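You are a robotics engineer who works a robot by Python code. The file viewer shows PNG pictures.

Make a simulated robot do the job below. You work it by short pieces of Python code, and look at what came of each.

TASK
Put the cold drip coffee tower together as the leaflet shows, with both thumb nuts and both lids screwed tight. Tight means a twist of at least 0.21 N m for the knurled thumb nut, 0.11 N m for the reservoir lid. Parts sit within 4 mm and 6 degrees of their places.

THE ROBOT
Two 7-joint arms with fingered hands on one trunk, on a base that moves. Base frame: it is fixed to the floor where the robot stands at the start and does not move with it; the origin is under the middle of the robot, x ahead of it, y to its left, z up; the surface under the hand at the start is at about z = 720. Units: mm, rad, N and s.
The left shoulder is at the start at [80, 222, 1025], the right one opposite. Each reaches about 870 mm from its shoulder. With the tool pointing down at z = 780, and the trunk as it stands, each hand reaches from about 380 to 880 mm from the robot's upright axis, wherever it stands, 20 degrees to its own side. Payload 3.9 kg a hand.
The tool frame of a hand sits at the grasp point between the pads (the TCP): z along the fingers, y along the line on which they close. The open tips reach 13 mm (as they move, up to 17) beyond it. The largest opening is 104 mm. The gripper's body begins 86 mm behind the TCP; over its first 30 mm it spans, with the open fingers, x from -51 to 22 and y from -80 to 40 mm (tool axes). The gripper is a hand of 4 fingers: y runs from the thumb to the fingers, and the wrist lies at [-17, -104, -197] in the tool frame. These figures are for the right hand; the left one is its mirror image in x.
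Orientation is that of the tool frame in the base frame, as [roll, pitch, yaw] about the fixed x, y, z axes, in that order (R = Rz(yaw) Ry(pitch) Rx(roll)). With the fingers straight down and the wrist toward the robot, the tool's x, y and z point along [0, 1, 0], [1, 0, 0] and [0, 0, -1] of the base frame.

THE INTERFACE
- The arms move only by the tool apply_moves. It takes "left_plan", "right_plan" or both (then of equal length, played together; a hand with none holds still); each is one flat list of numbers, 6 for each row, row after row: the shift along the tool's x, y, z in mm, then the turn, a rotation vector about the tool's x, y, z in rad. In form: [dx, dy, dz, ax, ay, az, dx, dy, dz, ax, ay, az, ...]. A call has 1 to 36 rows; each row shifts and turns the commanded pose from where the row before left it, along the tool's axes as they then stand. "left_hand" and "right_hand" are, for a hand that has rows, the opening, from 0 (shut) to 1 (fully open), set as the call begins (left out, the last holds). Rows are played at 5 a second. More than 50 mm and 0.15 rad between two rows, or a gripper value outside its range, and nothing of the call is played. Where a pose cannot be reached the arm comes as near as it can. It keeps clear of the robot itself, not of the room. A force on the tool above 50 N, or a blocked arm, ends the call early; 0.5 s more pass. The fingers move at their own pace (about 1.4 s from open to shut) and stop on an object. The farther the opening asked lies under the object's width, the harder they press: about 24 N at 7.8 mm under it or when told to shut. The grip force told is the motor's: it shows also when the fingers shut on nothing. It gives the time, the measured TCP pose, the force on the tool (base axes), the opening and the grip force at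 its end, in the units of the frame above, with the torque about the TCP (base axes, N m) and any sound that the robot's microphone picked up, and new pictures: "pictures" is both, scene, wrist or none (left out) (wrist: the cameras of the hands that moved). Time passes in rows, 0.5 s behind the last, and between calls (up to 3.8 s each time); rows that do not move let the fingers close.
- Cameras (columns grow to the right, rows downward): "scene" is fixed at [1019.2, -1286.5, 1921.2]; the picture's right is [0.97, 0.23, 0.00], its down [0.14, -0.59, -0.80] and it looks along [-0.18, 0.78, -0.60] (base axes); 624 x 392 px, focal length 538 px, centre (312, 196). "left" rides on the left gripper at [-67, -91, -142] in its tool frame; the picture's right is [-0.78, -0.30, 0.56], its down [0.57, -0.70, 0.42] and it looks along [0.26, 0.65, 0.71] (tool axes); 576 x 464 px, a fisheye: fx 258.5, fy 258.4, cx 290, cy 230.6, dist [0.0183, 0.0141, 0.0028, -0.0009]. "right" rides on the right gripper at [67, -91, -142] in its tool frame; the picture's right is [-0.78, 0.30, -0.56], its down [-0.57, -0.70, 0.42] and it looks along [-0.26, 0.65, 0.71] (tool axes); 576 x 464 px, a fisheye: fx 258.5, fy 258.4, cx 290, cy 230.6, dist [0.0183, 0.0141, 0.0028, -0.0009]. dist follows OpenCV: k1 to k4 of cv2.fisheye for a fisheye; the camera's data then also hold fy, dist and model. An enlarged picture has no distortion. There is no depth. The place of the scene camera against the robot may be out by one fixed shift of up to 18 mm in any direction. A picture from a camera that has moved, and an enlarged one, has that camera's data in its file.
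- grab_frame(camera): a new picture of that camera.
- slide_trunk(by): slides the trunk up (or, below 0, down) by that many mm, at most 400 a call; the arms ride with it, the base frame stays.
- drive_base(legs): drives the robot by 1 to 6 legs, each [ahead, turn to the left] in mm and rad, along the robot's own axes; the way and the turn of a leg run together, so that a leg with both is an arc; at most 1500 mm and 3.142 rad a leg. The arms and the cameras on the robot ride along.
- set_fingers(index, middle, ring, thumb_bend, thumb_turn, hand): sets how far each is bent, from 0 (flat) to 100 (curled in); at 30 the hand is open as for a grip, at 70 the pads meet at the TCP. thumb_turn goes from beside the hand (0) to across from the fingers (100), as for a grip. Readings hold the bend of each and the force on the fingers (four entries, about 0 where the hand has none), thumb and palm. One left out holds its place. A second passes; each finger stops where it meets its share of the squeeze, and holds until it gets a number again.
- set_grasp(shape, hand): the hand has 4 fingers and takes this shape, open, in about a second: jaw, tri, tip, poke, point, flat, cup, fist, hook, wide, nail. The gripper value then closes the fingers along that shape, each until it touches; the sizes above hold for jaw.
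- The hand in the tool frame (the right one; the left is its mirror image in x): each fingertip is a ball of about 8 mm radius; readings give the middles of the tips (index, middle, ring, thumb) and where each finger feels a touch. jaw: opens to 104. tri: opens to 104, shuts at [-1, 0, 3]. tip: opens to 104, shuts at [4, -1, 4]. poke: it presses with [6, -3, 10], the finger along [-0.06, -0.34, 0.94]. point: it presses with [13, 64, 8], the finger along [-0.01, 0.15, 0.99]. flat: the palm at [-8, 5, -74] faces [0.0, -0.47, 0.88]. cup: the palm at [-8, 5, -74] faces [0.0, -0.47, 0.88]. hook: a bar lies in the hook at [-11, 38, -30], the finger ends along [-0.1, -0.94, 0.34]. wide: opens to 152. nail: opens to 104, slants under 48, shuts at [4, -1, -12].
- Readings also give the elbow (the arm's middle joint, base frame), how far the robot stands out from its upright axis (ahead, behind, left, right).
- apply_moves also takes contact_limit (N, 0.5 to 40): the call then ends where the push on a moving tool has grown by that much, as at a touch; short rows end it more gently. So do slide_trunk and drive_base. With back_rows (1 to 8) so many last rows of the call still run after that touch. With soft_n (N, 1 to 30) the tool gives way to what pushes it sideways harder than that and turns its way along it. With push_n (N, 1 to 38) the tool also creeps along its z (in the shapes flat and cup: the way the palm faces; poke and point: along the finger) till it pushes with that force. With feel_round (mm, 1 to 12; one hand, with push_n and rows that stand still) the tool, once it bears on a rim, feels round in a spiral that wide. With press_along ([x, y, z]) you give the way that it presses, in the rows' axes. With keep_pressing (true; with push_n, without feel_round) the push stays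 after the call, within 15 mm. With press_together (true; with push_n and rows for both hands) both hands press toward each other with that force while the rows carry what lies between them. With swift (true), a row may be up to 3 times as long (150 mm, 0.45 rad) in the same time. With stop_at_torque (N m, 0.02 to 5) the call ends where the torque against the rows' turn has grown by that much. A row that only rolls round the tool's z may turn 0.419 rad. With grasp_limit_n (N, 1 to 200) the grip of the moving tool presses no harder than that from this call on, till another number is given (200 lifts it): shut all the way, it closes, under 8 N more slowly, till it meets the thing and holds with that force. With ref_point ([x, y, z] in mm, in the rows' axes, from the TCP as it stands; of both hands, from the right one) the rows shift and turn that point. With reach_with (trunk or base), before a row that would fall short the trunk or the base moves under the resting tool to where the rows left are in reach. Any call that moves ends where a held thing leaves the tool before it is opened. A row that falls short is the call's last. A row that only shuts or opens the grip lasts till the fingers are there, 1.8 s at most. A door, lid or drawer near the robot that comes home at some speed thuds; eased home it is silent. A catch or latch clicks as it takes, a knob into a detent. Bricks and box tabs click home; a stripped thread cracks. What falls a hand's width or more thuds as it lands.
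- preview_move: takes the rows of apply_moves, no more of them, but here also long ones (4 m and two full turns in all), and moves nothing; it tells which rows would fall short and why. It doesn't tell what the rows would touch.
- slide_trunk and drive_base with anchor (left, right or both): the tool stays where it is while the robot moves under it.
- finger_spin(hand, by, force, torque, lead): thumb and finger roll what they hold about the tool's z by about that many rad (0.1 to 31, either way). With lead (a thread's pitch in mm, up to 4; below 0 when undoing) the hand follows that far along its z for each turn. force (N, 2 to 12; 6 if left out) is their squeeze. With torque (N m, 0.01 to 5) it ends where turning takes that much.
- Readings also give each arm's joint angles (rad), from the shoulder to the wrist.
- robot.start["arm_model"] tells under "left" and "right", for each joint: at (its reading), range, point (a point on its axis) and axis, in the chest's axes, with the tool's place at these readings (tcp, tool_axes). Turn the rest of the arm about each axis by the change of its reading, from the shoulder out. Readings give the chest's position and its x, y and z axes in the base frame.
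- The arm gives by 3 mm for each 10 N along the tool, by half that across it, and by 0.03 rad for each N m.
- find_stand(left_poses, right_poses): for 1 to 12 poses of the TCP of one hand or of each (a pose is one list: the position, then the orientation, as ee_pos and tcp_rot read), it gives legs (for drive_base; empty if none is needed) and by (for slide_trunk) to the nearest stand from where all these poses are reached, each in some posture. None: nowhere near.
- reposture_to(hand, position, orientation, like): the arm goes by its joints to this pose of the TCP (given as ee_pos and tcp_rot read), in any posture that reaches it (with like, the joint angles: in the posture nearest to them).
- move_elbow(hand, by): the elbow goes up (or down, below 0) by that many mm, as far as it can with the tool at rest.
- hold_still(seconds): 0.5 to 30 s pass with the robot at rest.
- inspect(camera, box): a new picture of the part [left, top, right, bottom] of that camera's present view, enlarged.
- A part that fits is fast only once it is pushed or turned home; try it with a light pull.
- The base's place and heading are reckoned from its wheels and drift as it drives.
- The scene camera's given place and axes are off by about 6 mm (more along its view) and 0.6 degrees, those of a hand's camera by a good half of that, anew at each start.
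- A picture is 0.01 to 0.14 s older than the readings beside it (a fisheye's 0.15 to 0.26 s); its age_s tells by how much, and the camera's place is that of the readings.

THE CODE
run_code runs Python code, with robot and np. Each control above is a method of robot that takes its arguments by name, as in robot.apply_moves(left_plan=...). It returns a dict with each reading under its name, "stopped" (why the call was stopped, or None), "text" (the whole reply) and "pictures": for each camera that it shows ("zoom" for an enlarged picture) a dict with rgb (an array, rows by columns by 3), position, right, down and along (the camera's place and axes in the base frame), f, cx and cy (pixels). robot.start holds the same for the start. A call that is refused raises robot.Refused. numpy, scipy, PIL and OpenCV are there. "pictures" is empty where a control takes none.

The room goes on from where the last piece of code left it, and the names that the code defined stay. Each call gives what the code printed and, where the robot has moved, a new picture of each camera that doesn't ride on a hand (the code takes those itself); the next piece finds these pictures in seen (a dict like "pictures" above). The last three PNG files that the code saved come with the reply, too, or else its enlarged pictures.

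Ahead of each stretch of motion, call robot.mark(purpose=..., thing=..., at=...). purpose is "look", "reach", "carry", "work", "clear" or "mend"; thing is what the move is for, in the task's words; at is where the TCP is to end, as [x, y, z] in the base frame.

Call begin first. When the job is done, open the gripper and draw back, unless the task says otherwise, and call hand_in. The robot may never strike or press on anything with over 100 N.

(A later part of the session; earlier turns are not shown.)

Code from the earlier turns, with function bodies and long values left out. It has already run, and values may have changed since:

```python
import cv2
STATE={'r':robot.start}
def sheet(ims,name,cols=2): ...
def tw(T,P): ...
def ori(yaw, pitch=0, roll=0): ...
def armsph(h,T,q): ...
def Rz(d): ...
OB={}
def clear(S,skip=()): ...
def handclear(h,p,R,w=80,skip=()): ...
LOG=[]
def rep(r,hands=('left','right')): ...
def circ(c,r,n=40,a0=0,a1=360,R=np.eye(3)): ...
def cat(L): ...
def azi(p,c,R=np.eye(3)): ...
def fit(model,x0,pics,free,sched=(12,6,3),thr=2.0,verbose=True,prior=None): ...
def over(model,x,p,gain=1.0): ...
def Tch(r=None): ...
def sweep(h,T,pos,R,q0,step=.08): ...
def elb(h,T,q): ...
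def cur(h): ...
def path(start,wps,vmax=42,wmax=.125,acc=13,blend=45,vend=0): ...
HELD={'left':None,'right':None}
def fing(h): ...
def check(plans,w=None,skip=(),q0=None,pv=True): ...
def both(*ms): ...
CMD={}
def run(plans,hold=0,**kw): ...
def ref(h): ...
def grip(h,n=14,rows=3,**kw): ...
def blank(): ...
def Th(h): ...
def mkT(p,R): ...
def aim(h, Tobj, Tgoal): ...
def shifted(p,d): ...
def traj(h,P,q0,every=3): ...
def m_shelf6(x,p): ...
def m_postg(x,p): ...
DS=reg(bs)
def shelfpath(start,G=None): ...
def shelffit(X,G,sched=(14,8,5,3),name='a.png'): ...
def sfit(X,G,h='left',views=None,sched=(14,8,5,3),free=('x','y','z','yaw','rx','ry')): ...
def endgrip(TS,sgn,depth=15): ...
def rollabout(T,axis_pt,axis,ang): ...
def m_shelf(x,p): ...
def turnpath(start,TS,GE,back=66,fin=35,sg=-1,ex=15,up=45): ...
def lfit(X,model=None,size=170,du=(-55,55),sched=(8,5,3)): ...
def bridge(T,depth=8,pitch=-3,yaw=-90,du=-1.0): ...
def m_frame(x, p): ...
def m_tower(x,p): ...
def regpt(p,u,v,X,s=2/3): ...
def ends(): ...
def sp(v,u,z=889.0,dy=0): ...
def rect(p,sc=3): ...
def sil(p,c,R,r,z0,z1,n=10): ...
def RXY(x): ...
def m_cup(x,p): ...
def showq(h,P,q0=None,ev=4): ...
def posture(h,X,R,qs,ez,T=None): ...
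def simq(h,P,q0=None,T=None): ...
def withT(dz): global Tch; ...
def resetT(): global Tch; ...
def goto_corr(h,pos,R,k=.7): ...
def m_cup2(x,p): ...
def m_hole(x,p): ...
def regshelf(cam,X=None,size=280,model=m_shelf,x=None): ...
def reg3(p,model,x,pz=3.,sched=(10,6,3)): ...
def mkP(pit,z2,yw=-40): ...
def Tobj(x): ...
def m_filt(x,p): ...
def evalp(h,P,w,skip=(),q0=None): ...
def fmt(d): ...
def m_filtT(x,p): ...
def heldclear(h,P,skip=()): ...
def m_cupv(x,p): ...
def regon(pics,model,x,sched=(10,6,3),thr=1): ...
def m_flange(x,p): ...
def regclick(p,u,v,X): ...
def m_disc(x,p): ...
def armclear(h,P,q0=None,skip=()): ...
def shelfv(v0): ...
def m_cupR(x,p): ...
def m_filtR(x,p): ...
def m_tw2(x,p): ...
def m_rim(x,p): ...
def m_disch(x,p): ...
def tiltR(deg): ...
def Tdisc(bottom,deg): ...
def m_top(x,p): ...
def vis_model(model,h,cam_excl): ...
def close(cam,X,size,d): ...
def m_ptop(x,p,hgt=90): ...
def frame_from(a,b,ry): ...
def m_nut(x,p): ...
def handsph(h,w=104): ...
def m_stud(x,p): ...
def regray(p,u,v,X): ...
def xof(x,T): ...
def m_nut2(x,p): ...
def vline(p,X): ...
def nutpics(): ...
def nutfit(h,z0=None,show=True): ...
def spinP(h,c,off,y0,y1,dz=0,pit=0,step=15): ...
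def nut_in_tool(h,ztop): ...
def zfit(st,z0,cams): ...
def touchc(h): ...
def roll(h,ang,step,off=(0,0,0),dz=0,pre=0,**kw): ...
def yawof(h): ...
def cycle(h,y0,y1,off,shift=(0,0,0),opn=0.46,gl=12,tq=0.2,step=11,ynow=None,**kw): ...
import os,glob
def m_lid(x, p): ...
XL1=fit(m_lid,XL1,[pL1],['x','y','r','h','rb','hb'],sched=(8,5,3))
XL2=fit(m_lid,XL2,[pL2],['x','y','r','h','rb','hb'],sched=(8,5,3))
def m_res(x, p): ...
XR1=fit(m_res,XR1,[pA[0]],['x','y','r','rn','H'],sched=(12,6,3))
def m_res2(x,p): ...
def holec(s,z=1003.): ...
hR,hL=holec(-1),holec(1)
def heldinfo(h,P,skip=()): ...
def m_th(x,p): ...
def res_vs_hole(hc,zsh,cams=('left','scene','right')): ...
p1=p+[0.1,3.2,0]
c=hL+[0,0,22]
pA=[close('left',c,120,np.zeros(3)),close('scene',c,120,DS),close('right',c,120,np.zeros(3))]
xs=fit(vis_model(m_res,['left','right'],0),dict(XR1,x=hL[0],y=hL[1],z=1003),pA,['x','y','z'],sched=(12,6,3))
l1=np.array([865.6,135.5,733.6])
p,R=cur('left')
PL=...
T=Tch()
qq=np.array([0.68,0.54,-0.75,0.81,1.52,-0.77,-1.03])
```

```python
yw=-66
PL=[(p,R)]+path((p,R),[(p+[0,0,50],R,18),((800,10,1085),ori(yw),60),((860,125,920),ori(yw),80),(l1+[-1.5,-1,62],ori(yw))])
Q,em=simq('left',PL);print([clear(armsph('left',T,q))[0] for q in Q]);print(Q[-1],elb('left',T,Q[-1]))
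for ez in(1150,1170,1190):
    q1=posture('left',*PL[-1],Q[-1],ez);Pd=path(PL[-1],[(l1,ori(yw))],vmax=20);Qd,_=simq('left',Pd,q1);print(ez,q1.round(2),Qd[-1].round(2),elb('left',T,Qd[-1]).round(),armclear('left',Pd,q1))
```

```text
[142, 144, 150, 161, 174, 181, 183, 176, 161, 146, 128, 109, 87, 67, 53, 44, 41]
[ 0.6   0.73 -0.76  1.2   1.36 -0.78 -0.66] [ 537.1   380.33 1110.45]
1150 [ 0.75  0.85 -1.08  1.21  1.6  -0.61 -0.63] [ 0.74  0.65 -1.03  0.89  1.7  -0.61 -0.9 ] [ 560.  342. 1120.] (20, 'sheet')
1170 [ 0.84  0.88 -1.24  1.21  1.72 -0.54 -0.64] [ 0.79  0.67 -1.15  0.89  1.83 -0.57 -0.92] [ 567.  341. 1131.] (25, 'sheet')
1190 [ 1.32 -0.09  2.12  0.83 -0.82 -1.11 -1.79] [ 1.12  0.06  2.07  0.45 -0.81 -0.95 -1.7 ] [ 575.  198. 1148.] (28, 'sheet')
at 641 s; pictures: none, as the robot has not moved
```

```python
yw=-70
PL=[(p,R)]+path((p,R),[(p+[0,0,50],R,18),((800,10,1085),ori(yw),60),((860,125,920),ori(yw),80),(l1+[-1.5,-1,62],ori(yw))])
robot.mark(purpose='reach',thing='reservoir lid (second)',at=PL[-1][0].tolist())
r=run({'left':PL},left_hand=0.75)
r=robot.move_elbow(hand='left',by=55);rep(r,('left',))
Pd=path(PL[-1],[(l1,ori(yw))],vmax=20);print(armclear('left',Pd),fmt(evalp('left',Pd,78,('lid1',))))
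pa=close('left',[865,136,730],110,np.zeros(3));XL1.update(r=29.4,h=12.5,rb=8.4,hb=9.6)
y1=fit(vis_model(m_lid,['left'],0),XL1,[pa],['x','y'],sched=(20,10,5,3),thr=.7)
sheet([over(m_lid,y1,pa,1.5),close('scene',[640,250,990],350,DS)],'a.png',2)
```

```text
t 646.2 stopped None
  left [865.1, 137.4, 795.5] yaw/pitch/roll -69.6 -0.0 0.0 F [0.4, 0.0, 0.9] M [0.01, -0.02, -0.04] w 80.1 gf 0.0 
    q [0.604, 0.71, -0.724, 1.159, 1.403, -0.827, -0.777] elbow [538.4, 377.1, 1111.3]
   miss [ 1.   2.9 -0.1] [0.03 0.01 0.4 ]
t 647.5 stopped None
  left [865.0, 137.5, 795.4] yaw/pitch/roll -69.6 -0.1 0.1 F [-0.4, -0.5, 0.7] M [0.01, -0.01, 0.01] w 80.1 gf 0.0 
    q [0.798, 0.852, -1.129, 1.175, 1.726, -0.628, -0.768] elbow [569.2, 384.8, 1160.3]
(23, 'sheet') J4 1.13 J6 0.63 dq 0.1 lim 0.78 cl 95 em 0.0001 q [ 0.78  0.63 -1.05  0.81  1.82 -0.66 -1.05] el [ 566.  331. 1125.]
{'x': 865.33, 'y': 135.46} n [101] med 1.64
at 647 s; pictures: scene, a.png
```

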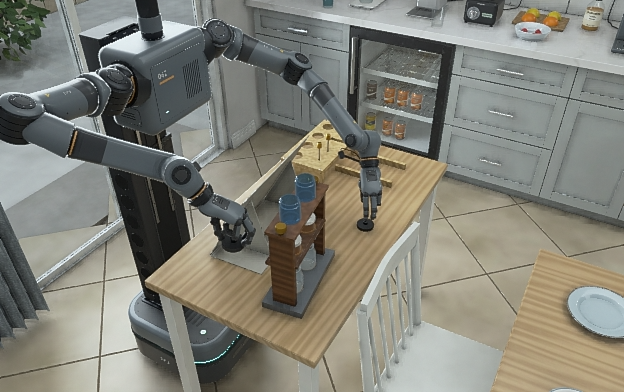

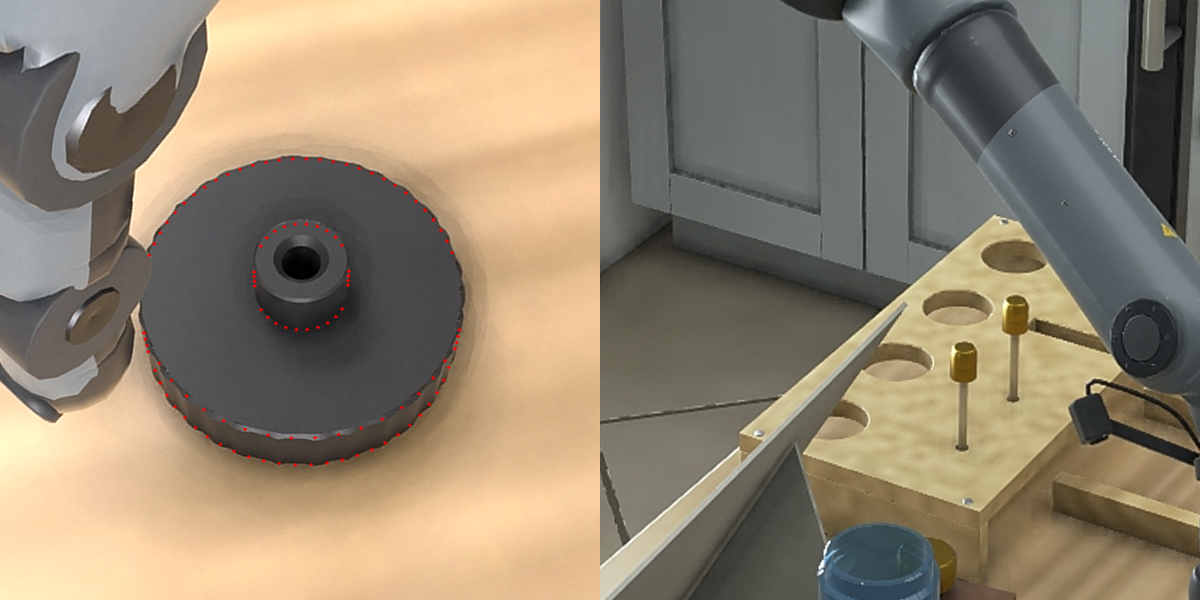

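```python
gl=(np.array([864.2-.9,134.3-2.4,733.8]),ori(-70))
robot.mark(purpose='reach',thing='reservoir lid (second)',at=[864,134,733.5])
Pd=path(ref('left'),[(gl[0]+[0,0,30],gl[1],10),gl],vmax=22,acc=7)
r=run({'left':Pd})
pa=close('left',[865,136,730],110,np.zeros(3));y1=fit(vis_model(m_lid,['left'],0),y1,[pa],['x','y'],sched=(12,6,3),thr=.7);d=tw(np.linalg.inv(Th('left')),[y1['x'],y1['y'],730])[0];print(d)
if np.linalg.norm(d[:2]-[.5,0])<3.5 and 732<cur('left')[0][2]<734.6:
    r=grip('left',12,1);print(touchc('left'))
sheet([over(m_lid,y1,pa,1.5),close('scene',[865,136,735],120,DS)],'a.png',2)
```

```text
t 649.2 stopped None
  left [863.9, 134.2, 735.4] yaw/pitch/roll -69.6 -0.0 0.0 F [-0.1, -0.4, -1.0] M [0.04, 0.01, -0.01] w 80.1 gf 0.1 
    q [0.768, 0.644, -1.051, 0.859, 1.782, -0.646, -1.007] elbow [565.0, 337.5, 1125.7]
   miss [0.6 2.3 1.6] [0.03 0.01 0.4 ]
{'x': 864.84, 'y': 136.32} n [80] med 1.05
[ 1.62 -1.66  5.4 ]
at 649 s; pictures: scene, a.png
```

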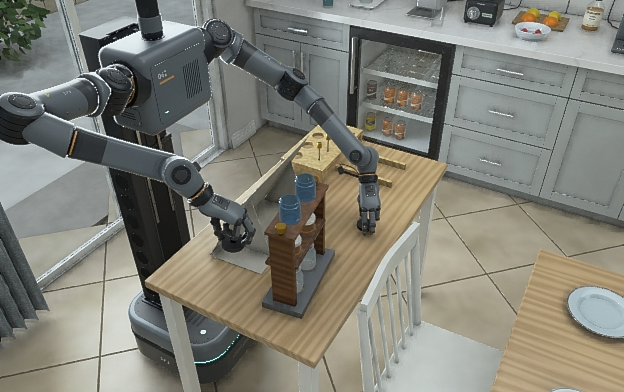

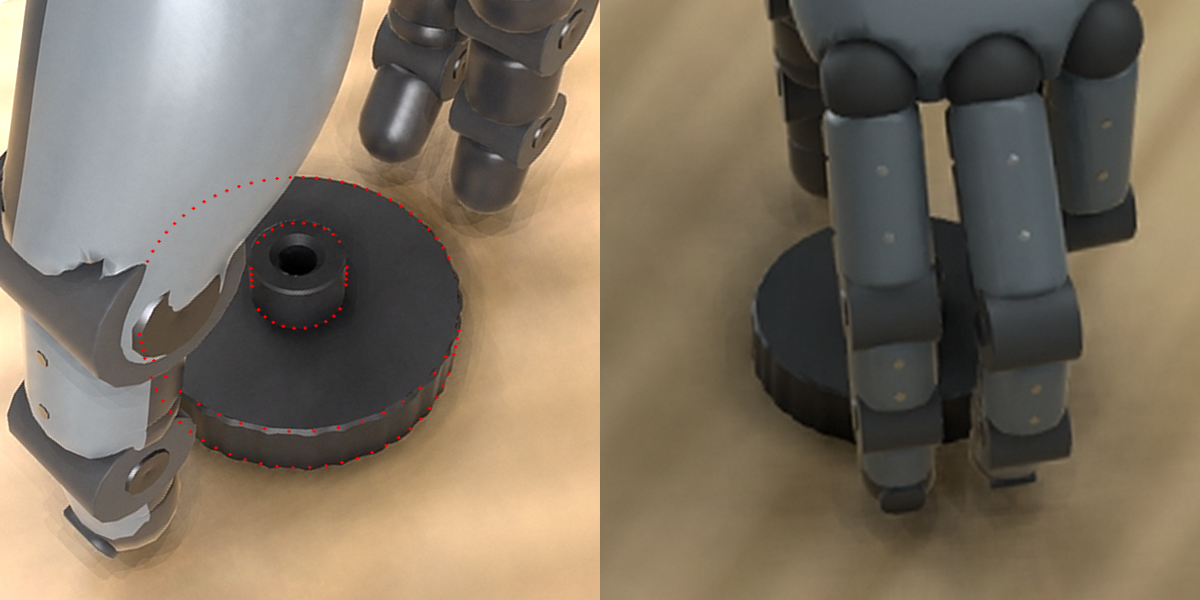

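```python
p,R=ref('left');gl=(p+[0,0,-2.0],R)
r=run({'left':[gl]*7},left_hand=0.0,grasp_limit_n=12);fing('left');print(touchc('left'))
HELD['left']=HELD['right'];OBlid1=OB.pop('lid1',None)
p,R=ref('left');waitL=np.array([668,25,1108.])
PL=path((p,R),[(p+[0,0,60],R,25),((845,115,900),None,60),((770,65,1070),ori(-58),60),(waitL,ori(-45))],acc=10)
YR=80;offR=np.array([-3.5,-0.9,0]);hovR=np.r_[hR[:2],1086]-ori(YR)@offR
PR=path(ref('right'),[((615,-320,1100),ori(25),45),(hovR+[0,0,14],ori(YR),10),(hovR,ori(YR))],vmax=30)
print(fmt(evalp('left',PL,58)),armclear('left',PL),heldclear('left',PL));print(fmt(evalp('right',PR,58)),heldinfo('right',PR))
qq=check({'left':PL,'right':PR},w={'left':58,'right':58})
Ps=spinP('right',np.r_[hR[:2],1068],offR,YR,-75,step=10)
check({'left':[PL[-1]],'right':Ps},w={'left':58,'right':76},q0=qq,skip=('resR',));showq('right',Ps,qq['right'],3)
```

```text
t 651.1 stopped None
  left [863.1, 135.8, 733.5] yaw/pitch/roll -69.6 -0.1 0.1 F [0.1, -0.1, 0.8] M [0.0, 0.01, 0.0] w 50.6 gf 11.6 
    q [0.768, 0.634, -1.045, 0.84, 1.785, -0.649, -1.023] elbow [564.5, 333.9, 1121.6]
   miss [-0.2  3.9  1.7] [ 0.16 -0.    0.4 ]
   {'left_mean force': [-0.17, -0.01, 0.22], 'left_touch': [[-8.1, 26.8, 5.1], [8.6, 27.2, 5.0], None, [-0.4, -29.5, 4.2]]}
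left tips [[-9.5, 31.3, 3.6], [11.1, 31.6, 3.9], [29.8, -7.4, -57.6], [-0.1, -36.2, 3.3]] ff [5.3, 5.8, 0.0, 0.1, 10.9, 0.0] bend [51.0, 51.0, 98.0, 50.0, 100.0] tri
(array([ 0.91, -0.64]), np.float64(28.885827887283206))
J4 2.47 J6 0.63 dq 0.19 lim 0.05 cl 64 em 0.0009 q [ 1.08  1.32 -1.07  2.47  0.99 -1.13  1.02] el [ 557.  459. 1294.] (26, 'sheet') 71
J4 2.3 J6 0.53 dq 0.24 lim 0.22 cl 13 em 0.0009 q [ 1.35  1.14 -1.22  1.63  2.19 -1.18 -1.03] el [ 355. -398. 1318.] [(1, 57, 'top'), (2, 58, 'top'), (3, 64, 'nutR'), (4, 65, 'nutR'), (5, 61, 'resR'), (6, 47, 'resR'), (7, 34, 'resR'), (8, 23, 'resR'), (9, 18, 'resR'), (10, 18, 'resR'), (11, 18, 'resR'), (12, 18, 'resR'), (13, 10, 'resR'), (14, 4, 'resR')]
rows 16 {('left', 'hand'): (64, 'nutL', 42, 'row 11'), ('left', 'arm'): (26, 'sheet', 11, 'row 1'), ('left', 'held'): (71, 'nutL', 3, 'row 11'), ('right', 'hand'): (13, 'resR', 34, 'row 14'), ('right', 'arm'): (188, 'resR', 15, 'row 14'), ('right', 'held'): (4, 'resR', 0, 'row 14')} between arms 127
   left end q [ 1.08  1.32 -1.07  2.47  0.99 -1.13  1.02] elbow [ 557.  459. 1294.] limit margin 0.05
   right end q [ 1.35  1.14 -1.22  1.63  2.19 -1.18 -1.03] elbow [ 355. -398. 1318.] limit margin 0.22
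   every row is in reach
rows 16 {('left', 'hand'): (71, 'resL', 42, 'row 1'), ('left', 'arm'): (273, 'sheet', 13, 'row 1'), ('left', 'held'): (81, 'nutL', 2, 'row 1'), ('right', 'hand'): (20, 'resL', 42, 'row 1'), ('right', 'arm'): (158, 'resL', 15, 'row 16'), ('right', 'held'): (35, 'nutR', 2, 'row 16')} between arms 64
   left end q [ 1.08  1.32 -1.07  2.47  0.99 -1.13  1.02] elbow [ 557.  459. 1294.] limit margin 0.05
   right end q [ 1.47  0.92 -1.49  1.94  1.11 -1.78  2.33] elbow [ 411. -357. 1318.] limit margin 0.22
     3 [ 698. -208. 1068.] [ 1.38  1.29 -1.38  1.9   1.91 -0.79 -0.41] [ 319. -414. 1334.]
     6 [ 700. -207. 1068.] [ 1.44  1.35 -1.56  2.1   1.28 -0.67  0.55] [ 304. -418. 1348.]
     9 [ 702. -207. 1068.] [ 1.42  1.3  -1.56  2.17  0.9  -0.97  1.29] [ 318. -414. 1338.]
     12 [ 703. -208. 1068.] [ 1.44  1.15 -1.54  2.14  0.88 -1.36  1.79] [ 357. -396. 1330.]
     15 [ 704. -210. 1068.] [ 1.47  0.97 -1.51  2.    1.04 -1.69  2.2 ] [ 399. -367. 1322.]
     16 [ 704. -210. 1068.] [ 1.47  0.92 -1.49  1.94  1.11 -1.78  2.33] [ 411. -357. 1318.]
at 651 s; pictures: scene
```

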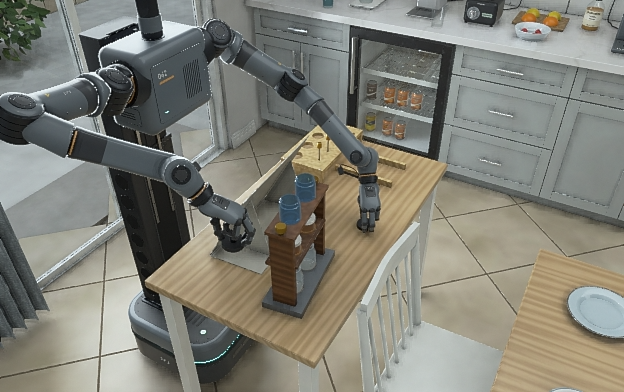

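```python
waitL=np.array([705,25,1100.])
PL=path((p,R),[(p+[0,0,60],R,25),((845,115,900),None,60),((785,70,1065),ori(-62),60),(waitL,ori(-55))],acc=10)
e=evalp('left',PL,58);print(fmt(e),heldclear('left',PL))
def lid_vs_res(h,hc,zl,cams=('left','scene','right'),zres=1003.):
    c=np.r_[hc[:2],1058];pp=[close(cn,c,125,DS if cn=='scene' else np.zeros(3)) for cn in cams];xr=dict(XR1,x=hc[0],y=hc[1],z=zres);P=[]
    def m_body(x,p):
        R=RXY(x);c=np.array([x['x'],x['y'],x['z']]);a=azi(p,c,R);return cat([circ(c,x['r'],26,a-72,a+72,R=R)]+sil(p,c,R,x['r'],4,40,12))
    for p in pp:
        y=fit(vis_model(m_body,['left','right'],0),xr,[p],['x','y'],sched=(20,10,5,3),prior={'x':3,'y':3})
        P.append(shifted(p,np.array([xr['x']-y['x'],xr['y']-y['y'],0])))
    t=tw(Th(h),np.r_[touchc(h)[0],0])[0];x=dict(XL2,x=t[0],y=t[1],z=zl,rx=0,ry=0)
    vm=vis_model(m_lid,['left','right'],-2)
    x=fit(vm,x,P,['x','y','z'],sched=(25,12,6),verbose=False,thr=.7);x=fit(vm,x,P,['x','y','z','rx','ry'],sched=(8,5,3),thr=.7)
    b=np.array([x['x'],x['y'],x['z']])-RXY(x)@[0,0,x['h']];print('lid bottom off',(b-np.r_[hc[:2],zres+61]).round(2))
    sheet([over(both((m_lid,x),(m_body,xr)),x,p,1.3) for p in P],'a.png',len(P));return x,b,P
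if e['lim']>.12:
    robot.mark(purpose='carry',thing='reservoir lids',at=hovR.tolist())
    r=run({'left':PL,'right':PR});fing('left');fing('right');print(touchc('left'),touchc('right'))
    xl_,b,PP=lid_vs_res('right',hR,1085)
```

```text
J4 2.32 J6 0.63 dq 0.16 lim 0.19 cl 61 em 0.0008 q [ 1.09  1.32 -1.08  2.32  1.14 -0.98  0.7 ] el [ 558.  458. 1294.] 66
t 654.8 stopped None
  left [705.1, 25.8, 1101.2] yaw/pitch/roll -55.2 0.0 -0.1 F [0.1, -0.6, -0.5] M [0.0, 0.04, 0.05] w 50.6 gf 12.0 
    q [1.112, 1.332, -1.103, 2.325, 1.147, -0.965, 0.703] elbow [555.3, 459.0, 1300.9]
  right [697.3, -206.7, 1088.0] yaw/pitch/roll 79.5 -0.0 -0.2 F [0.1, 0.6, 0.3] M [-0.03, 0.02, 0.0] w 40.5 gf 11.6 
    q [1.323, 1.134, -1.19, 1.641, 2.166, -1.18, -1.011] elbow [355.7, -398.9, 1315.5]
   miss [0.1 0.8 1.2] [-0.06  0.03 -0.16]
   miss [0.35 2.29 2.  ] [-0.06 -0.16 -0.46]
   {'left_touch': [[-8.2, 26.7, 4.6], [8.9, 27.1, 5.2], None, [-1.0, -29.7, 3.8]], 'right_touch': [[4.9, 25.9, 11.6], [-6.6, 27.4, 12.9], None, [-1.5, -28.5, 3.8]]}
left tips [[-9.5, 31.3, 3.6], [11.1, 31.6, 3.9], [29.4, -5.2, -63.1], [-0.1, -36.2, 3.3]] ff [5.4, 6.2, 0.0, 0.0, 11.1, 0.0] bend [51.0, 52.0, 100.0, 50.0, 100.0] tri
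right tips [[10.2, 25.2, 4.6], [-10.7, 29.0, 4.7], [-30.1, -4.2, -63.6], [0.1, -32.1, 2.5]] ff [3.2, 8.6, 0.0, 0.1, 11.1, 0.0] bend [57.0, 53.0, 100.0, 54.0, 100.0] tri
(array([ 1.  , -0.79]), np.float64(28.98351077316853)) (array([-4.4 , -0.58]), np.float64(28.06830857157356))
{'x': 699.66, 'y': -209.1} n [44] med 0.44
{'x': 700.37, 'y': -210.42} n [46] med 0.36
{'x': 700.27, 'y': -211.5} n [50] med 0.62
{'x': 700.52, 'y': -207.53, 'z': 1081.52, 'rx': -4.4, 'ry': 4.2} n [60, 79, 58] med 1.02
lid bottom off [-0.64  2.    5.09]
at 655 s; pictures: scene, a.png
```

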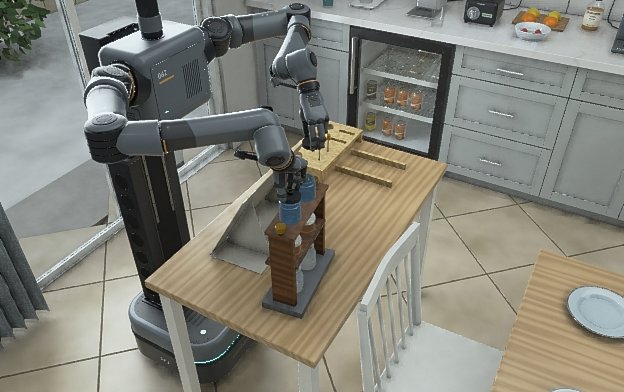

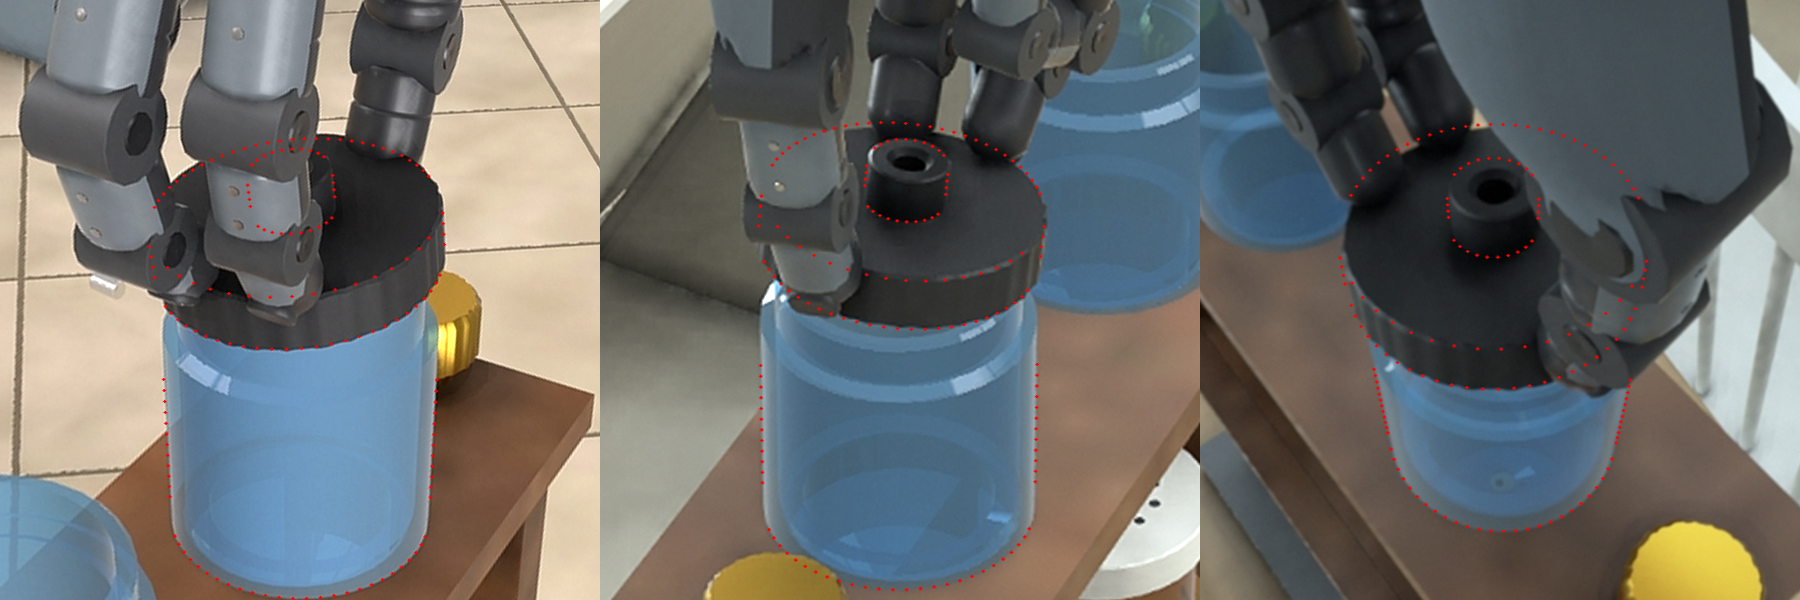

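```python
vm=vis_model(m_lid,['left','right'],-2)
best=[]
for rx0,ry0,dy in((-9,2,-2),(-12,2,-3),(-7,3,-1)):
    x=dict(xl_,rx=rx0,ry=ry0,y=xl_['y']+dy,x=700.5,z=1081.5,r=29.7)
    x=fit(vm,x,PP,['x','y','z'],sched=(10,6),verbose=False,thr=.7);x=fit(vm,x,PP,['x','y','z','rx','ry'],sched=(7,5,3),thr=.7);best.append(x)
x=best[0]
sheet([cv2.resize(over(m_lid,x,p,1.6)[60:420,120:480],(720,720),interpolation=cv2.INTER_CUBIC) for p in PP],'a.png',3);print(RXY(x)[:,2])
```

```text
{'x': 700.7, 'y': -208.1, 'z': 1081.78, 'rx': -7.01, 'ry': 4.52} n [59, 86, 70] med 0.86
{'x': 701.08, 'y': -210.49, 'z': 1081.52, 'rx': -12.38, 'ry': 5.55} n [54, 67, 63] med 1.21
{'x': 700.64, 'y': -208.0, 'z': 1081.77, 'rx': -6.68, 'ry': 5.05} n [57, 88, 73] med 0.9
[0.08 0.12 0.99]
at 655 s; pictures: none, as the robot has not moved
```

```python
x=dict(best[0],rx=-7.5,ry=4.7,y=-208.2)
sheet([cv2.resize(over(m_lid,x,p,1.6)[60:420,120:480],(600,600),interpolation=cv2.INTER_CUBIC) for p in PP],'c.png',3);blank();print(os.getcwd())
```

```text
/workdir/runs/start0
at 655 s; pictures: c.png, n.png
```

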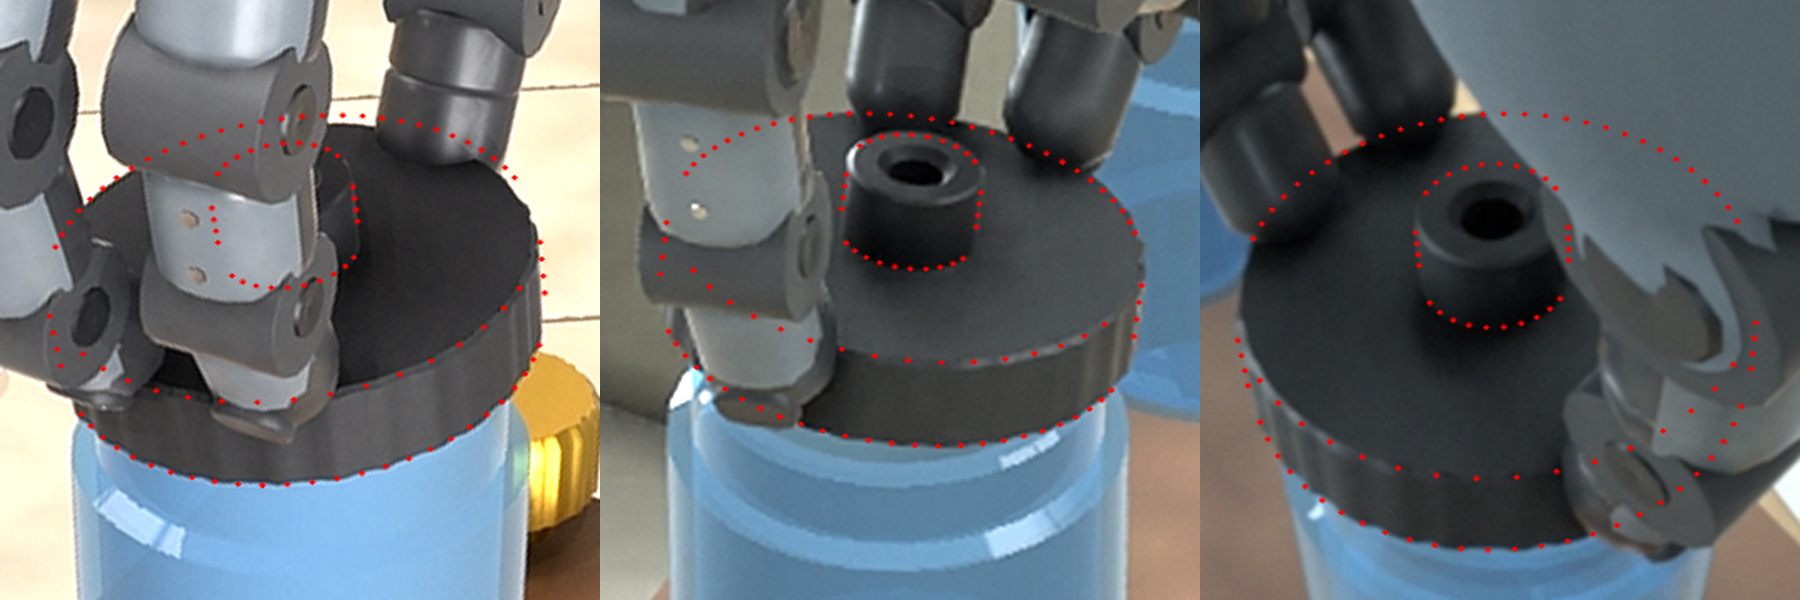

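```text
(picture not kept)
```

```python
x=dict(best[0],rx=-7.8,ry=4.6,y=-208.3)
g=aim('right',Tobj(x),mkT([hR[0],hR[1],1079.0],np.eye(3)))
PR=path(ref('right'),[g],vmax=14,wmax=.06,acc=8);PR+=path(g,[(g[0]+[0,0,-10],g[1])],vmax=2.5,acc=3,vend=2.5)
print(len(PR),g[0])
robot.mark(purpose='carry',thing='reservoir lid (first)',at=PR[-1][0].tolist())
r=run({'right':PR},contact_limit=2.5);fing('right');print(r['left_touch'])
xl_,b,PP=lid_vs_res('right',hR,1073)
```

```text
10 [ 696.18 -210.87 1084.08]
t 657.2 stopped stopped in row 10 (right hand): the force on the tool changed by as much as was asked; the commanded pose now lies on the row's line, as far along as the tool got
  right [696.0, -209.1, 1080.0] yaw/pitch/roll 80.0 8.3 -3.4 F [-0.4, -0.8, 0.7] M [-0.15, 0.01, 0.01] w 41.0 gf 12.0 
    q [1.215, 1.178, -1.112, 1.648, 2.257, -1.11, -1.147] elbow [335.3, -409.2, 1298.6]
   {'right_touch': [[3.1, 26.1, 11.7], [-6.9, 28.3, 12.4], None, [-0.5, -29.5, 4.1]], 'stopped in row 10 (right hand)': "the force on the tool changed by as much as was asked; the commanded pose now lies on the row's line, as far along as the tool got"}
right tips [[10.2, 25.2, 4.6], [-10.7, 29.0, 4.7], [-30.1, -4.2, -63.6], [0.1, -32.1, 2.5]] ff [3.1, 8.8, 0.0, 0.1, 12.0, 0.1] bend [57.0, 53.0, 100.0, 54.0, 100.0] tri
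[[-8.3, 27.2, 4.6], [8.5, 26.4, 5.6], None, [-0.5, -29.9, 3.3]]
{'x': 700.48, 'y': -208.87} n [44] med 0.41
{'x': 701.19, 'y': -209.69} n [48] med 0.39
{'x': 699.64, 'y': -209.81} n [47] med 0.55
{'x': 700.09, 'y': -210.51, 'z': 1074.87, 'rx': 0.47, 'ry': 0.19} n [58, 88, 64] med 1.01
lid bottom off [-0.2   0.08 -1.63]
at 657 s; pictures: scene, a.png
```

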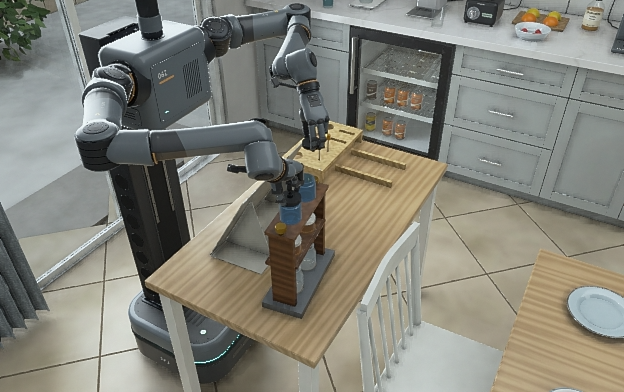

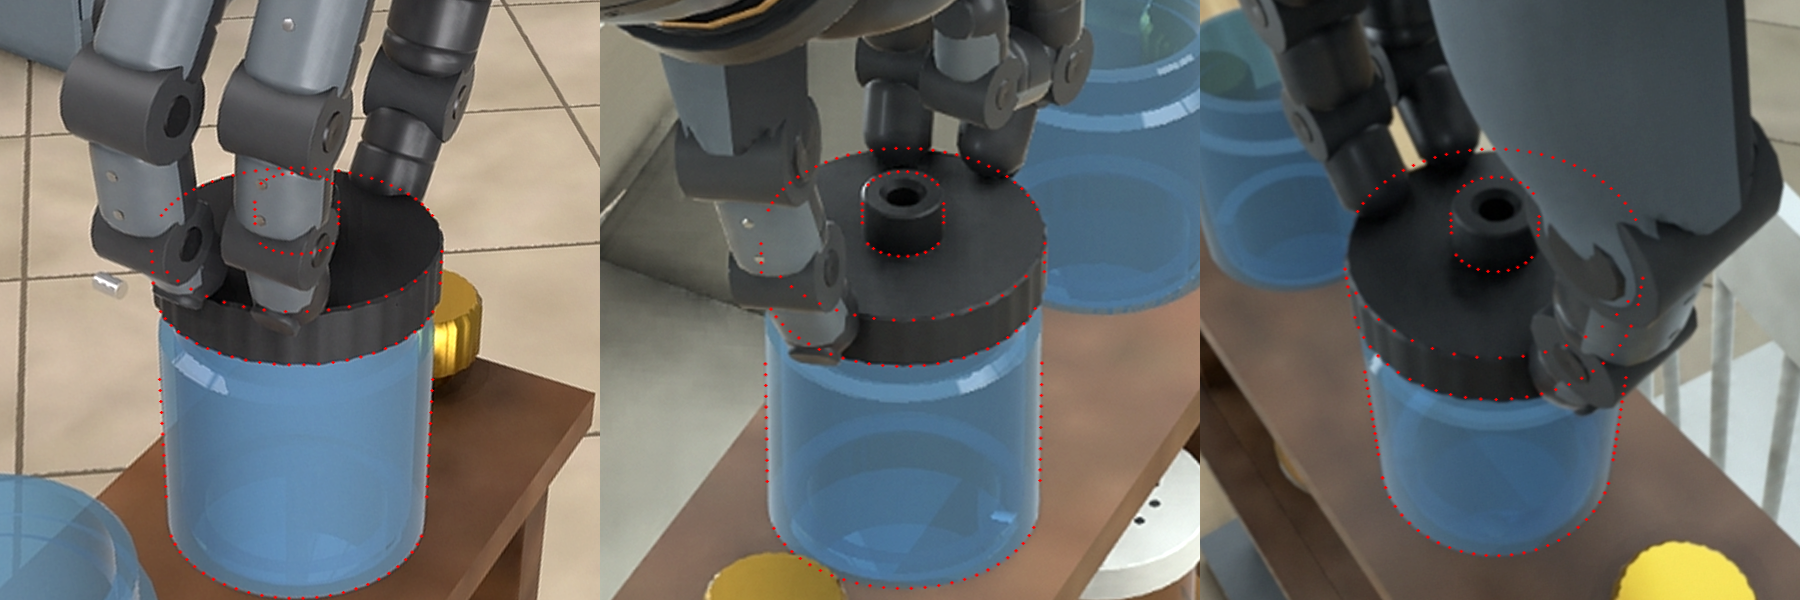

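```python
HELD['right']=None;OB['lidR']=(np.r_[hR[:2],1073],Rz(-8),(27,27,11))
p,R=cur('right');CMD.pop('right',None);obsR=np.array([628,-305,1102.])
PR=[(p,R)]+path((p,R),[(p+[0,-2,30],ori(78,3,-1),14),(obsR,ori(58))],vmax=30)
YL=10;offL=np.array([0.9,-0.8,0]);hovL=np.r_[hL[:2],1086.5]-ori(YL)@offL
PL=[ref('left')]*3+path(ref('left'),[((722,-60,1108),ori(-15),30),(hovL+[0,0,12],ori(YL),8),(hovL,ori(YL))],vmax=35)
print(fmt(evalp('left',PL,58)),heldinfo('left',PL));print(fmt(evalp('right',PR[3:],76)))
qq=check({'left':PL,'right':PR},w={'left':58,'right':76})
Ps=spinP('left',np.r_[hL[:2],1072],offL,YL,-170,step=10)
check({'left':Ps,'right':[PR[-1]]},w={'left':76,'right':76},q0=qq,skip=('resL',));showq('left',Ps,qq['left'],2)
Ps=spinP('left',np.r_[hL[:2],1072],offL,YL,50,step=10)
check({'left':Ps,'right':[PR[-1]]},w={'left':76,'right':76},q0=qq,skip=('resL',));showq('left',Ps,qq['left'],2)
```

```text
J4 2.32 J6 0.97 dq 0.15 lim 0.19 cl 12 em 0.0007 q [ 1.36  0.54 -1.28  1.83  0.84 -1.81  1.94] el [ 622.  240. 1259.] [(1, 67, 'nutL'), (2, 67, 'nutL'), (3, 67, 'nutL'), (4, 66, 'nutL'), (5, 62, 'nutL'), (6, 56, 'resL'), (7, 46, 'resL'), (8, 37, 'resL'), (9, 30, 'resL'), (10, 26, 'resL'), (11, 24, 'resL'), (12, 21, 'resL'), (13, 19, 'resL'), (14, 17, 'resL'), (15, 11, 'resL'), (16, 4, 'resL')]
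J4 1.91 J6 1.02 dq 0.09 lim 0.61 cl 10 em 0.0007 q [ 1.22  1.56 -1.17  1.91  2.2  -1.02 -0.83] el [ 240. -432. 1347.]
rows 16 {('left', 'hand'): (12, 'resL', 34, 'row 16'), ('left', 'arm'): (177, 'lidR', 15, 'row 16'), ('left', 'held'): (4, 'resL', 0, 'row 16'), ('right', 'hand'): (8, 'lidR', 49, 'row 1'), ('right', 'arm'): (160, 'lidR', 15, 'row 1')} between arms 71
   left end q [ 1.36  0.54 -1.28  1.83  0.84 -1.81  1.94] elbow [ 622.  240. 1259.] limit margin 0.19
   right end q [ 1.22  1.56 -1.16  1.91  2.2  -1.02 -0.83] elbow [ 240. -432. 1346.] limit margin 0.60
   every row is in reach
rows 18 {('left', 'hand'): (17, 'lidR', 40, 'row 9'), ('left', 'arm'): (171, 'lidR', 15, 'row 1'), ('left', 'held'): (36, 'nutL', 5, 'row 13'), ('right', 'hand'): (32, 'lidR', 42, 'row 1'), ('right', 'arm'): (241, 'lidR', 15, 'row 1')} between arms 79
   left end q [ 1.47  0.34 -1.09  0.95  2.04 -1.79 -1.71] elbow [ 611.  177. 1280.] limit margin 0.22
   right end q [ 1.22  1.56 -1.16  1.91  2.2  -1.02 -0.83] elbow [ 240. -432. 1346.] limit margin 0.61
     2 [ 717. -109. 1072.] [ 1.32  0.66 -1.32  1.93  0.78 -1.56  1.67] [ 624.  277. 1259.]
     4 [ 716. -109. 1072.] [ 1.3   0.76 -1.31  1.99  0.8  -1.31  1.35] [ 622.  309. 1264.]
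     6 [ 716. -109. 1072.] [ 1.29  0.84 -1.3   1.99  0.93 -1.07  0.97] [ 619.  331. 1271.]
     8 [ 716. -109. 1072.] [ 1.31  0.88 -1.28  1.94  1.21 -0.9   0.49] [ 618.  339. 1281.]
     10 [ 715. -109. 1072.] [ 1.34  0.86 -1.24  1.82  1.58 -0.89 -0.08] [ 620.  330. 1287.]
     12 [ 715. -108. 1072.] [ 1.34  0.77 -1.17  1.63  1.86 -1.05 -0.6 ] [ 624.  307. 1279.]
     14 [ 715. -108. 1072.] [ 1.35  0.64 -1.11  1.42  2.   -1.3  -1.02] [ 626.  270. 1273.]
     16 [ 715. -107. 1072.] [ 1.4   0.5  -1.09  1.18  2.06 -1.55 -1.37] [ 622.  226. 1274.]
     18 [ 715. -107. 1072.] [ 1.47  0.34 -1.09  0.95  2.04 -1.79 -1.71] [ 611.  177. 1280.]
rows 4 {('left', 'hand'): (29, 'lidR', 49, 'row 4'), ('left', 'arm'): (145, 'lidR', 15, 'row 4'), ('left', 'held'): (36, 'nutL', 1, 'row 3'), ('right', 'hand'): (32, 'lidR', 42, 'row 1'), ('right', 'arm'): (241, 'lidR', 15, 'row 1')} between arms 49
   left end q [ 1.56  0.36 -1.42  1.51  1.26 -1.98  2.57] elbow [ 610.  173. 1299.] limit margin 0.03
   right end q [ 1.22  1.56 -1.16  1.91  2.2  -1.02 -0.83] elbow [ 240. -432. 1346.] limit margin 0.61
     2 [ 717. -108. 1072.] [ 1.37  0.41 -1.28  1.67  0.91 -1.98  2.23] [ 615.  206. 1251.]
     4 [ 717. -108. 1072.] [ 1.56  0.36 -1.42  1.51  1.26 -1.98  2.57] [ 610.  173. 1299.]
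at 657 s; pictures: scene
```

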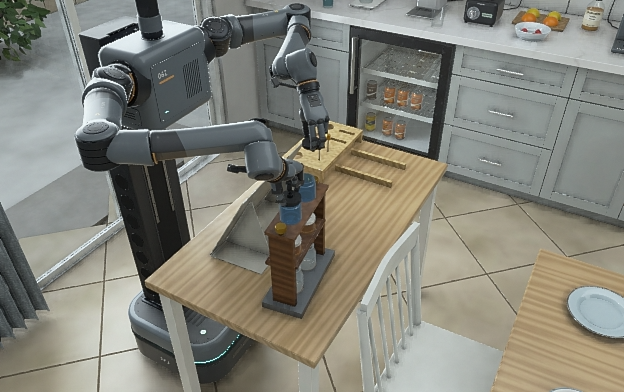

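```python
obsR=np.array([625,-305,1108.])
PR=[(p,R)]+path((p,R),[(p+[0,-2,36],ori(78,3,-1),14),(obsR,ori(58))],vmax=30)
print(fmt(evalp('right',PR[3:],76)))
robot.mark(purpose='carry',thing='reservoir lid (second)',at=hovL.tolist())
r=run({'left':PL,'right':PR},right_hand=0.72);fing('left');print(touchc('left'))
xl_,b,PP=lid_vs_res('left',hL,1085)
sheet([close(cn,hR+[0,0,60],110,DS if cn=='scene' else np.zeros(3)) for cn in('left','scene','right')],'b.png',3)
```

```text
J4 1.92 J6 1.03 dq 0.09 lim 0.6 cl 16 em 0.0008 q [ 1.23  1.58 -1.16  1.92  2.21 -1.03 -0.83] el [ 236. -432. 1349.]
t 661.8 stopped None
  left [715.7, -107.4, 1086.3] yaw/pitch/roll 10.3 0.3 0.1 F [-0.8, 0.3, 0.3] M [0.03, 0.02, 0.01] w 50.0 gf 12.2 
    q [1.363, 0.538, -1.278, 1.831, 0.841, -1.824, 1.943] elbow [620.0, 238.9, 1256.2]
  right [624.6, -302.0, 1107.2] yaw/pitch/roll 57.8 0.1 0.0 F [-0.6, 0.0, -0.4] M [-0.01, 0.02, 0.0] w 74.6 gf 0.1 
    q [1.223, 1.578, -1.152, 1.922, 2.206, -1.025, -0.817] elbow [234.3, -433.6, 1345.6]
   miss [-1.4   1.06 -0.2 ] [ 0.16 -0.24  0.27]
   miss [-0.4  3.  -0.8] [ 0.13 -0.08 -0.23]
   {'left_touch': [[-8.1, 26.5, 4.1], [9.0, 26.7, 4.2], None, [-0.9, -30.1, 3.8]]}
left tips [[-9.5, 31.3, 3.6], [11.1, 31.6, 3.9], [30.0, -3.7, -65.4], [-0.1, -36.2, 3.3]] ff [5.7, 5.7, 0.1, 0.0, 11.1, 0.1] bend [51.0, 51.0, 100.0, 50.0, 100.0] tri
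(array([ 0.77, -1.13]), np.float64(29.01927931979951))
{'x': 715.47, 'y': -107.67} n [39] med 0.48
{'x': 716.99, 'y': -106.98} n [37] med 0.28
{'x': 716.29, 'y': -104.62} n [50] med 0.22
{'x': 715.88, 'y': -107.43, 'z': 1087.05, 'rx': -1.15, 'ry': -0.66} n [76, 95, 54] med 1.1
lid bottom off [-0.13  0.03 10.55]
at 662 s; pictures: scene, a.png, b.png
```

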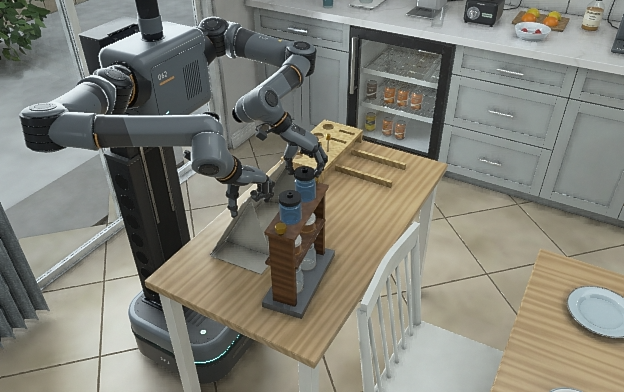

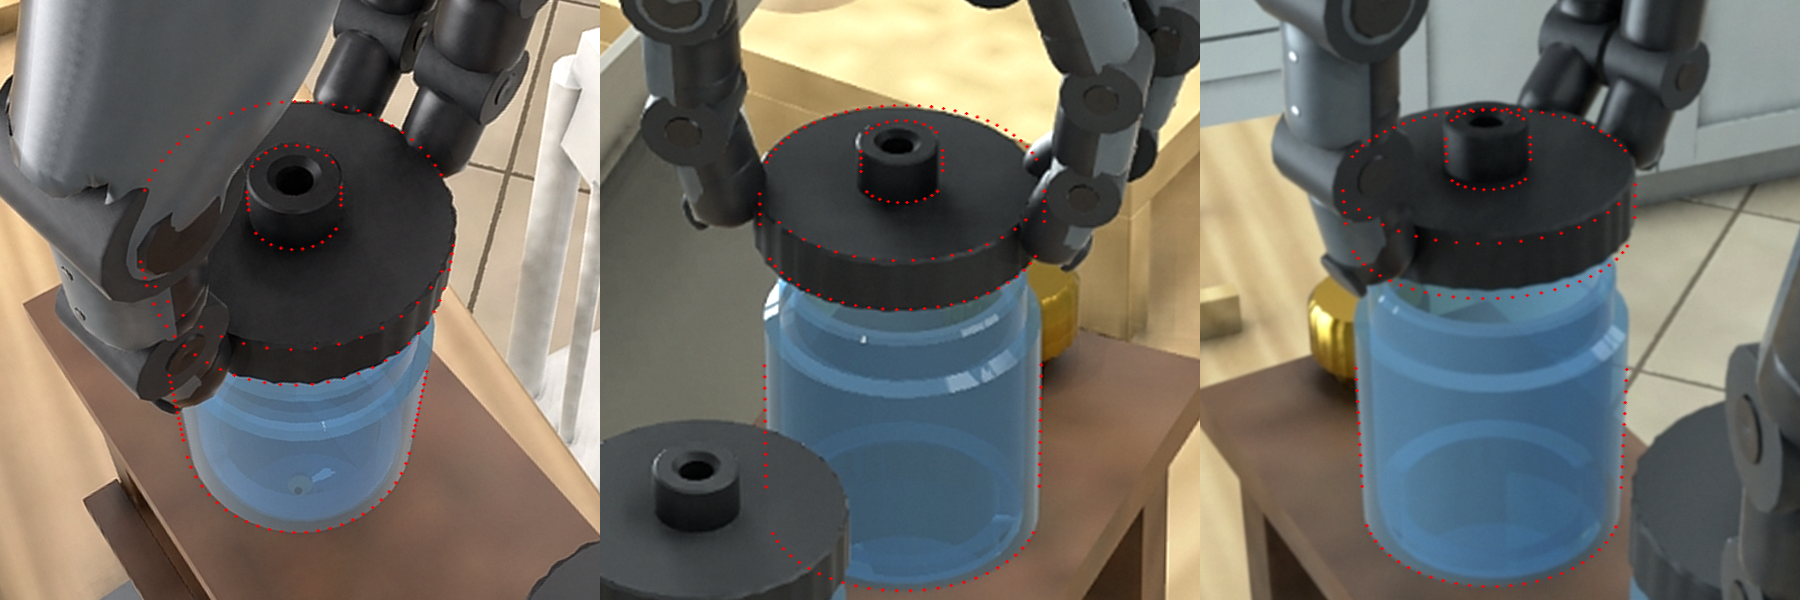

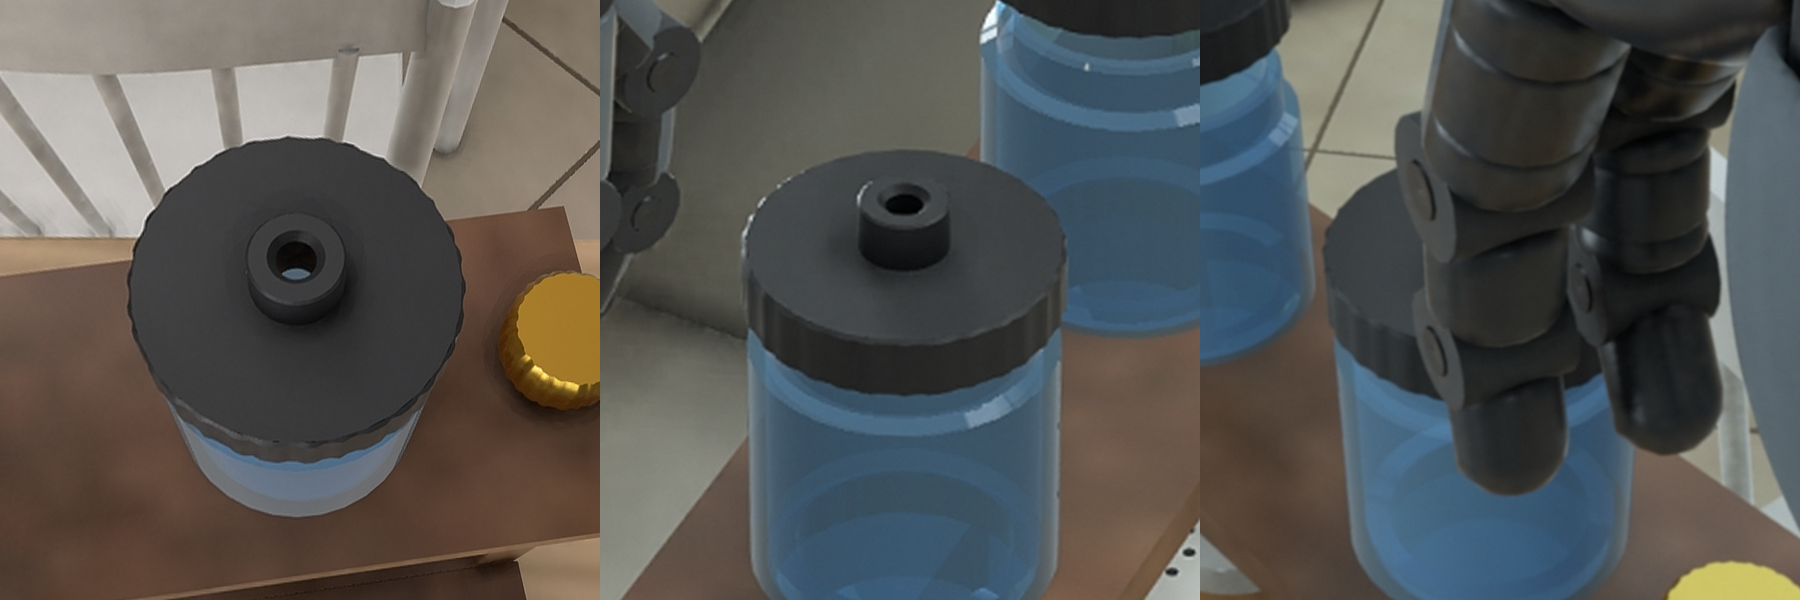

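```python
p,R=ref('left');p1=p+[0.4,-0.5,0]
PL=path((p,R),[(p1+[0,0,-18],R)],vmax=3.5,acc=3,vend=2.5)
robot.mark(purpose='carry',thing='reservoir lid (second)',at=(p1+[0,0,-13]).tolist())
r=run({'left':PL},contact_limit=2.5);fing('left')
xl_,b,PP=lid_vs_res('left',hL,1074.5)
```

```text
t 663.6 stopped stopped in row 6 (left hand): the force on the tool changed by as much as was asked; the commanded pose now lies on the row's line, as far along as the tool got
  left [717.7, -107.5, 1075.9] yaw/pitch/roll 10.3 -0.1 0.0 F [0.6, -0.5, 1.1] M [-0.01, -0.02, -0.01] w 50.0 gf 11.9 
    q [1.344, 0.536, -1.286, 1.824, 0.826, -1.805, 1.943] elbow [620.0, 241.2, 1248.0]
   {'left_touch': [[-8.4, 26.2, 5.2], [8.8, 27.1, 5.4], None, [-1.1, -30.4, 4.1]], 'stopped in row 6 (left hand)': "the force on the tool changed by as much as was asked; the commanded pose now lies on the row's line, as far along as the tool got"}
left tips [[-9.5, 31.3, 3.6], [11.1, 31.6, 3.9], [30.0, -3.7, -65.4], [-0.1, -36.2, 3.3]] ff [5.8, 5.9, 0.0, 0.0, 11.0, 0.1] bend [51.0, 51.0, 100.0, 50.0, 100.0] tri
{'x': 715.73, 'y': -105.86} n [42] med 0.24
{'x': 716.54, 'y': -106.75} n [37] med 0.28
{'x': 715.82, 'y': -105.08} n [50] med 0.2
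{'x': 716.53, 'y': -108.03, 'z': 1075.59, 'rx': -0.63, 'ry': 0.32} n [76, 101, 72] med 0.85
lid bottom off [ 0.31 -0.45 -0.91]
at 664 s; pictures: scene, a.png
```

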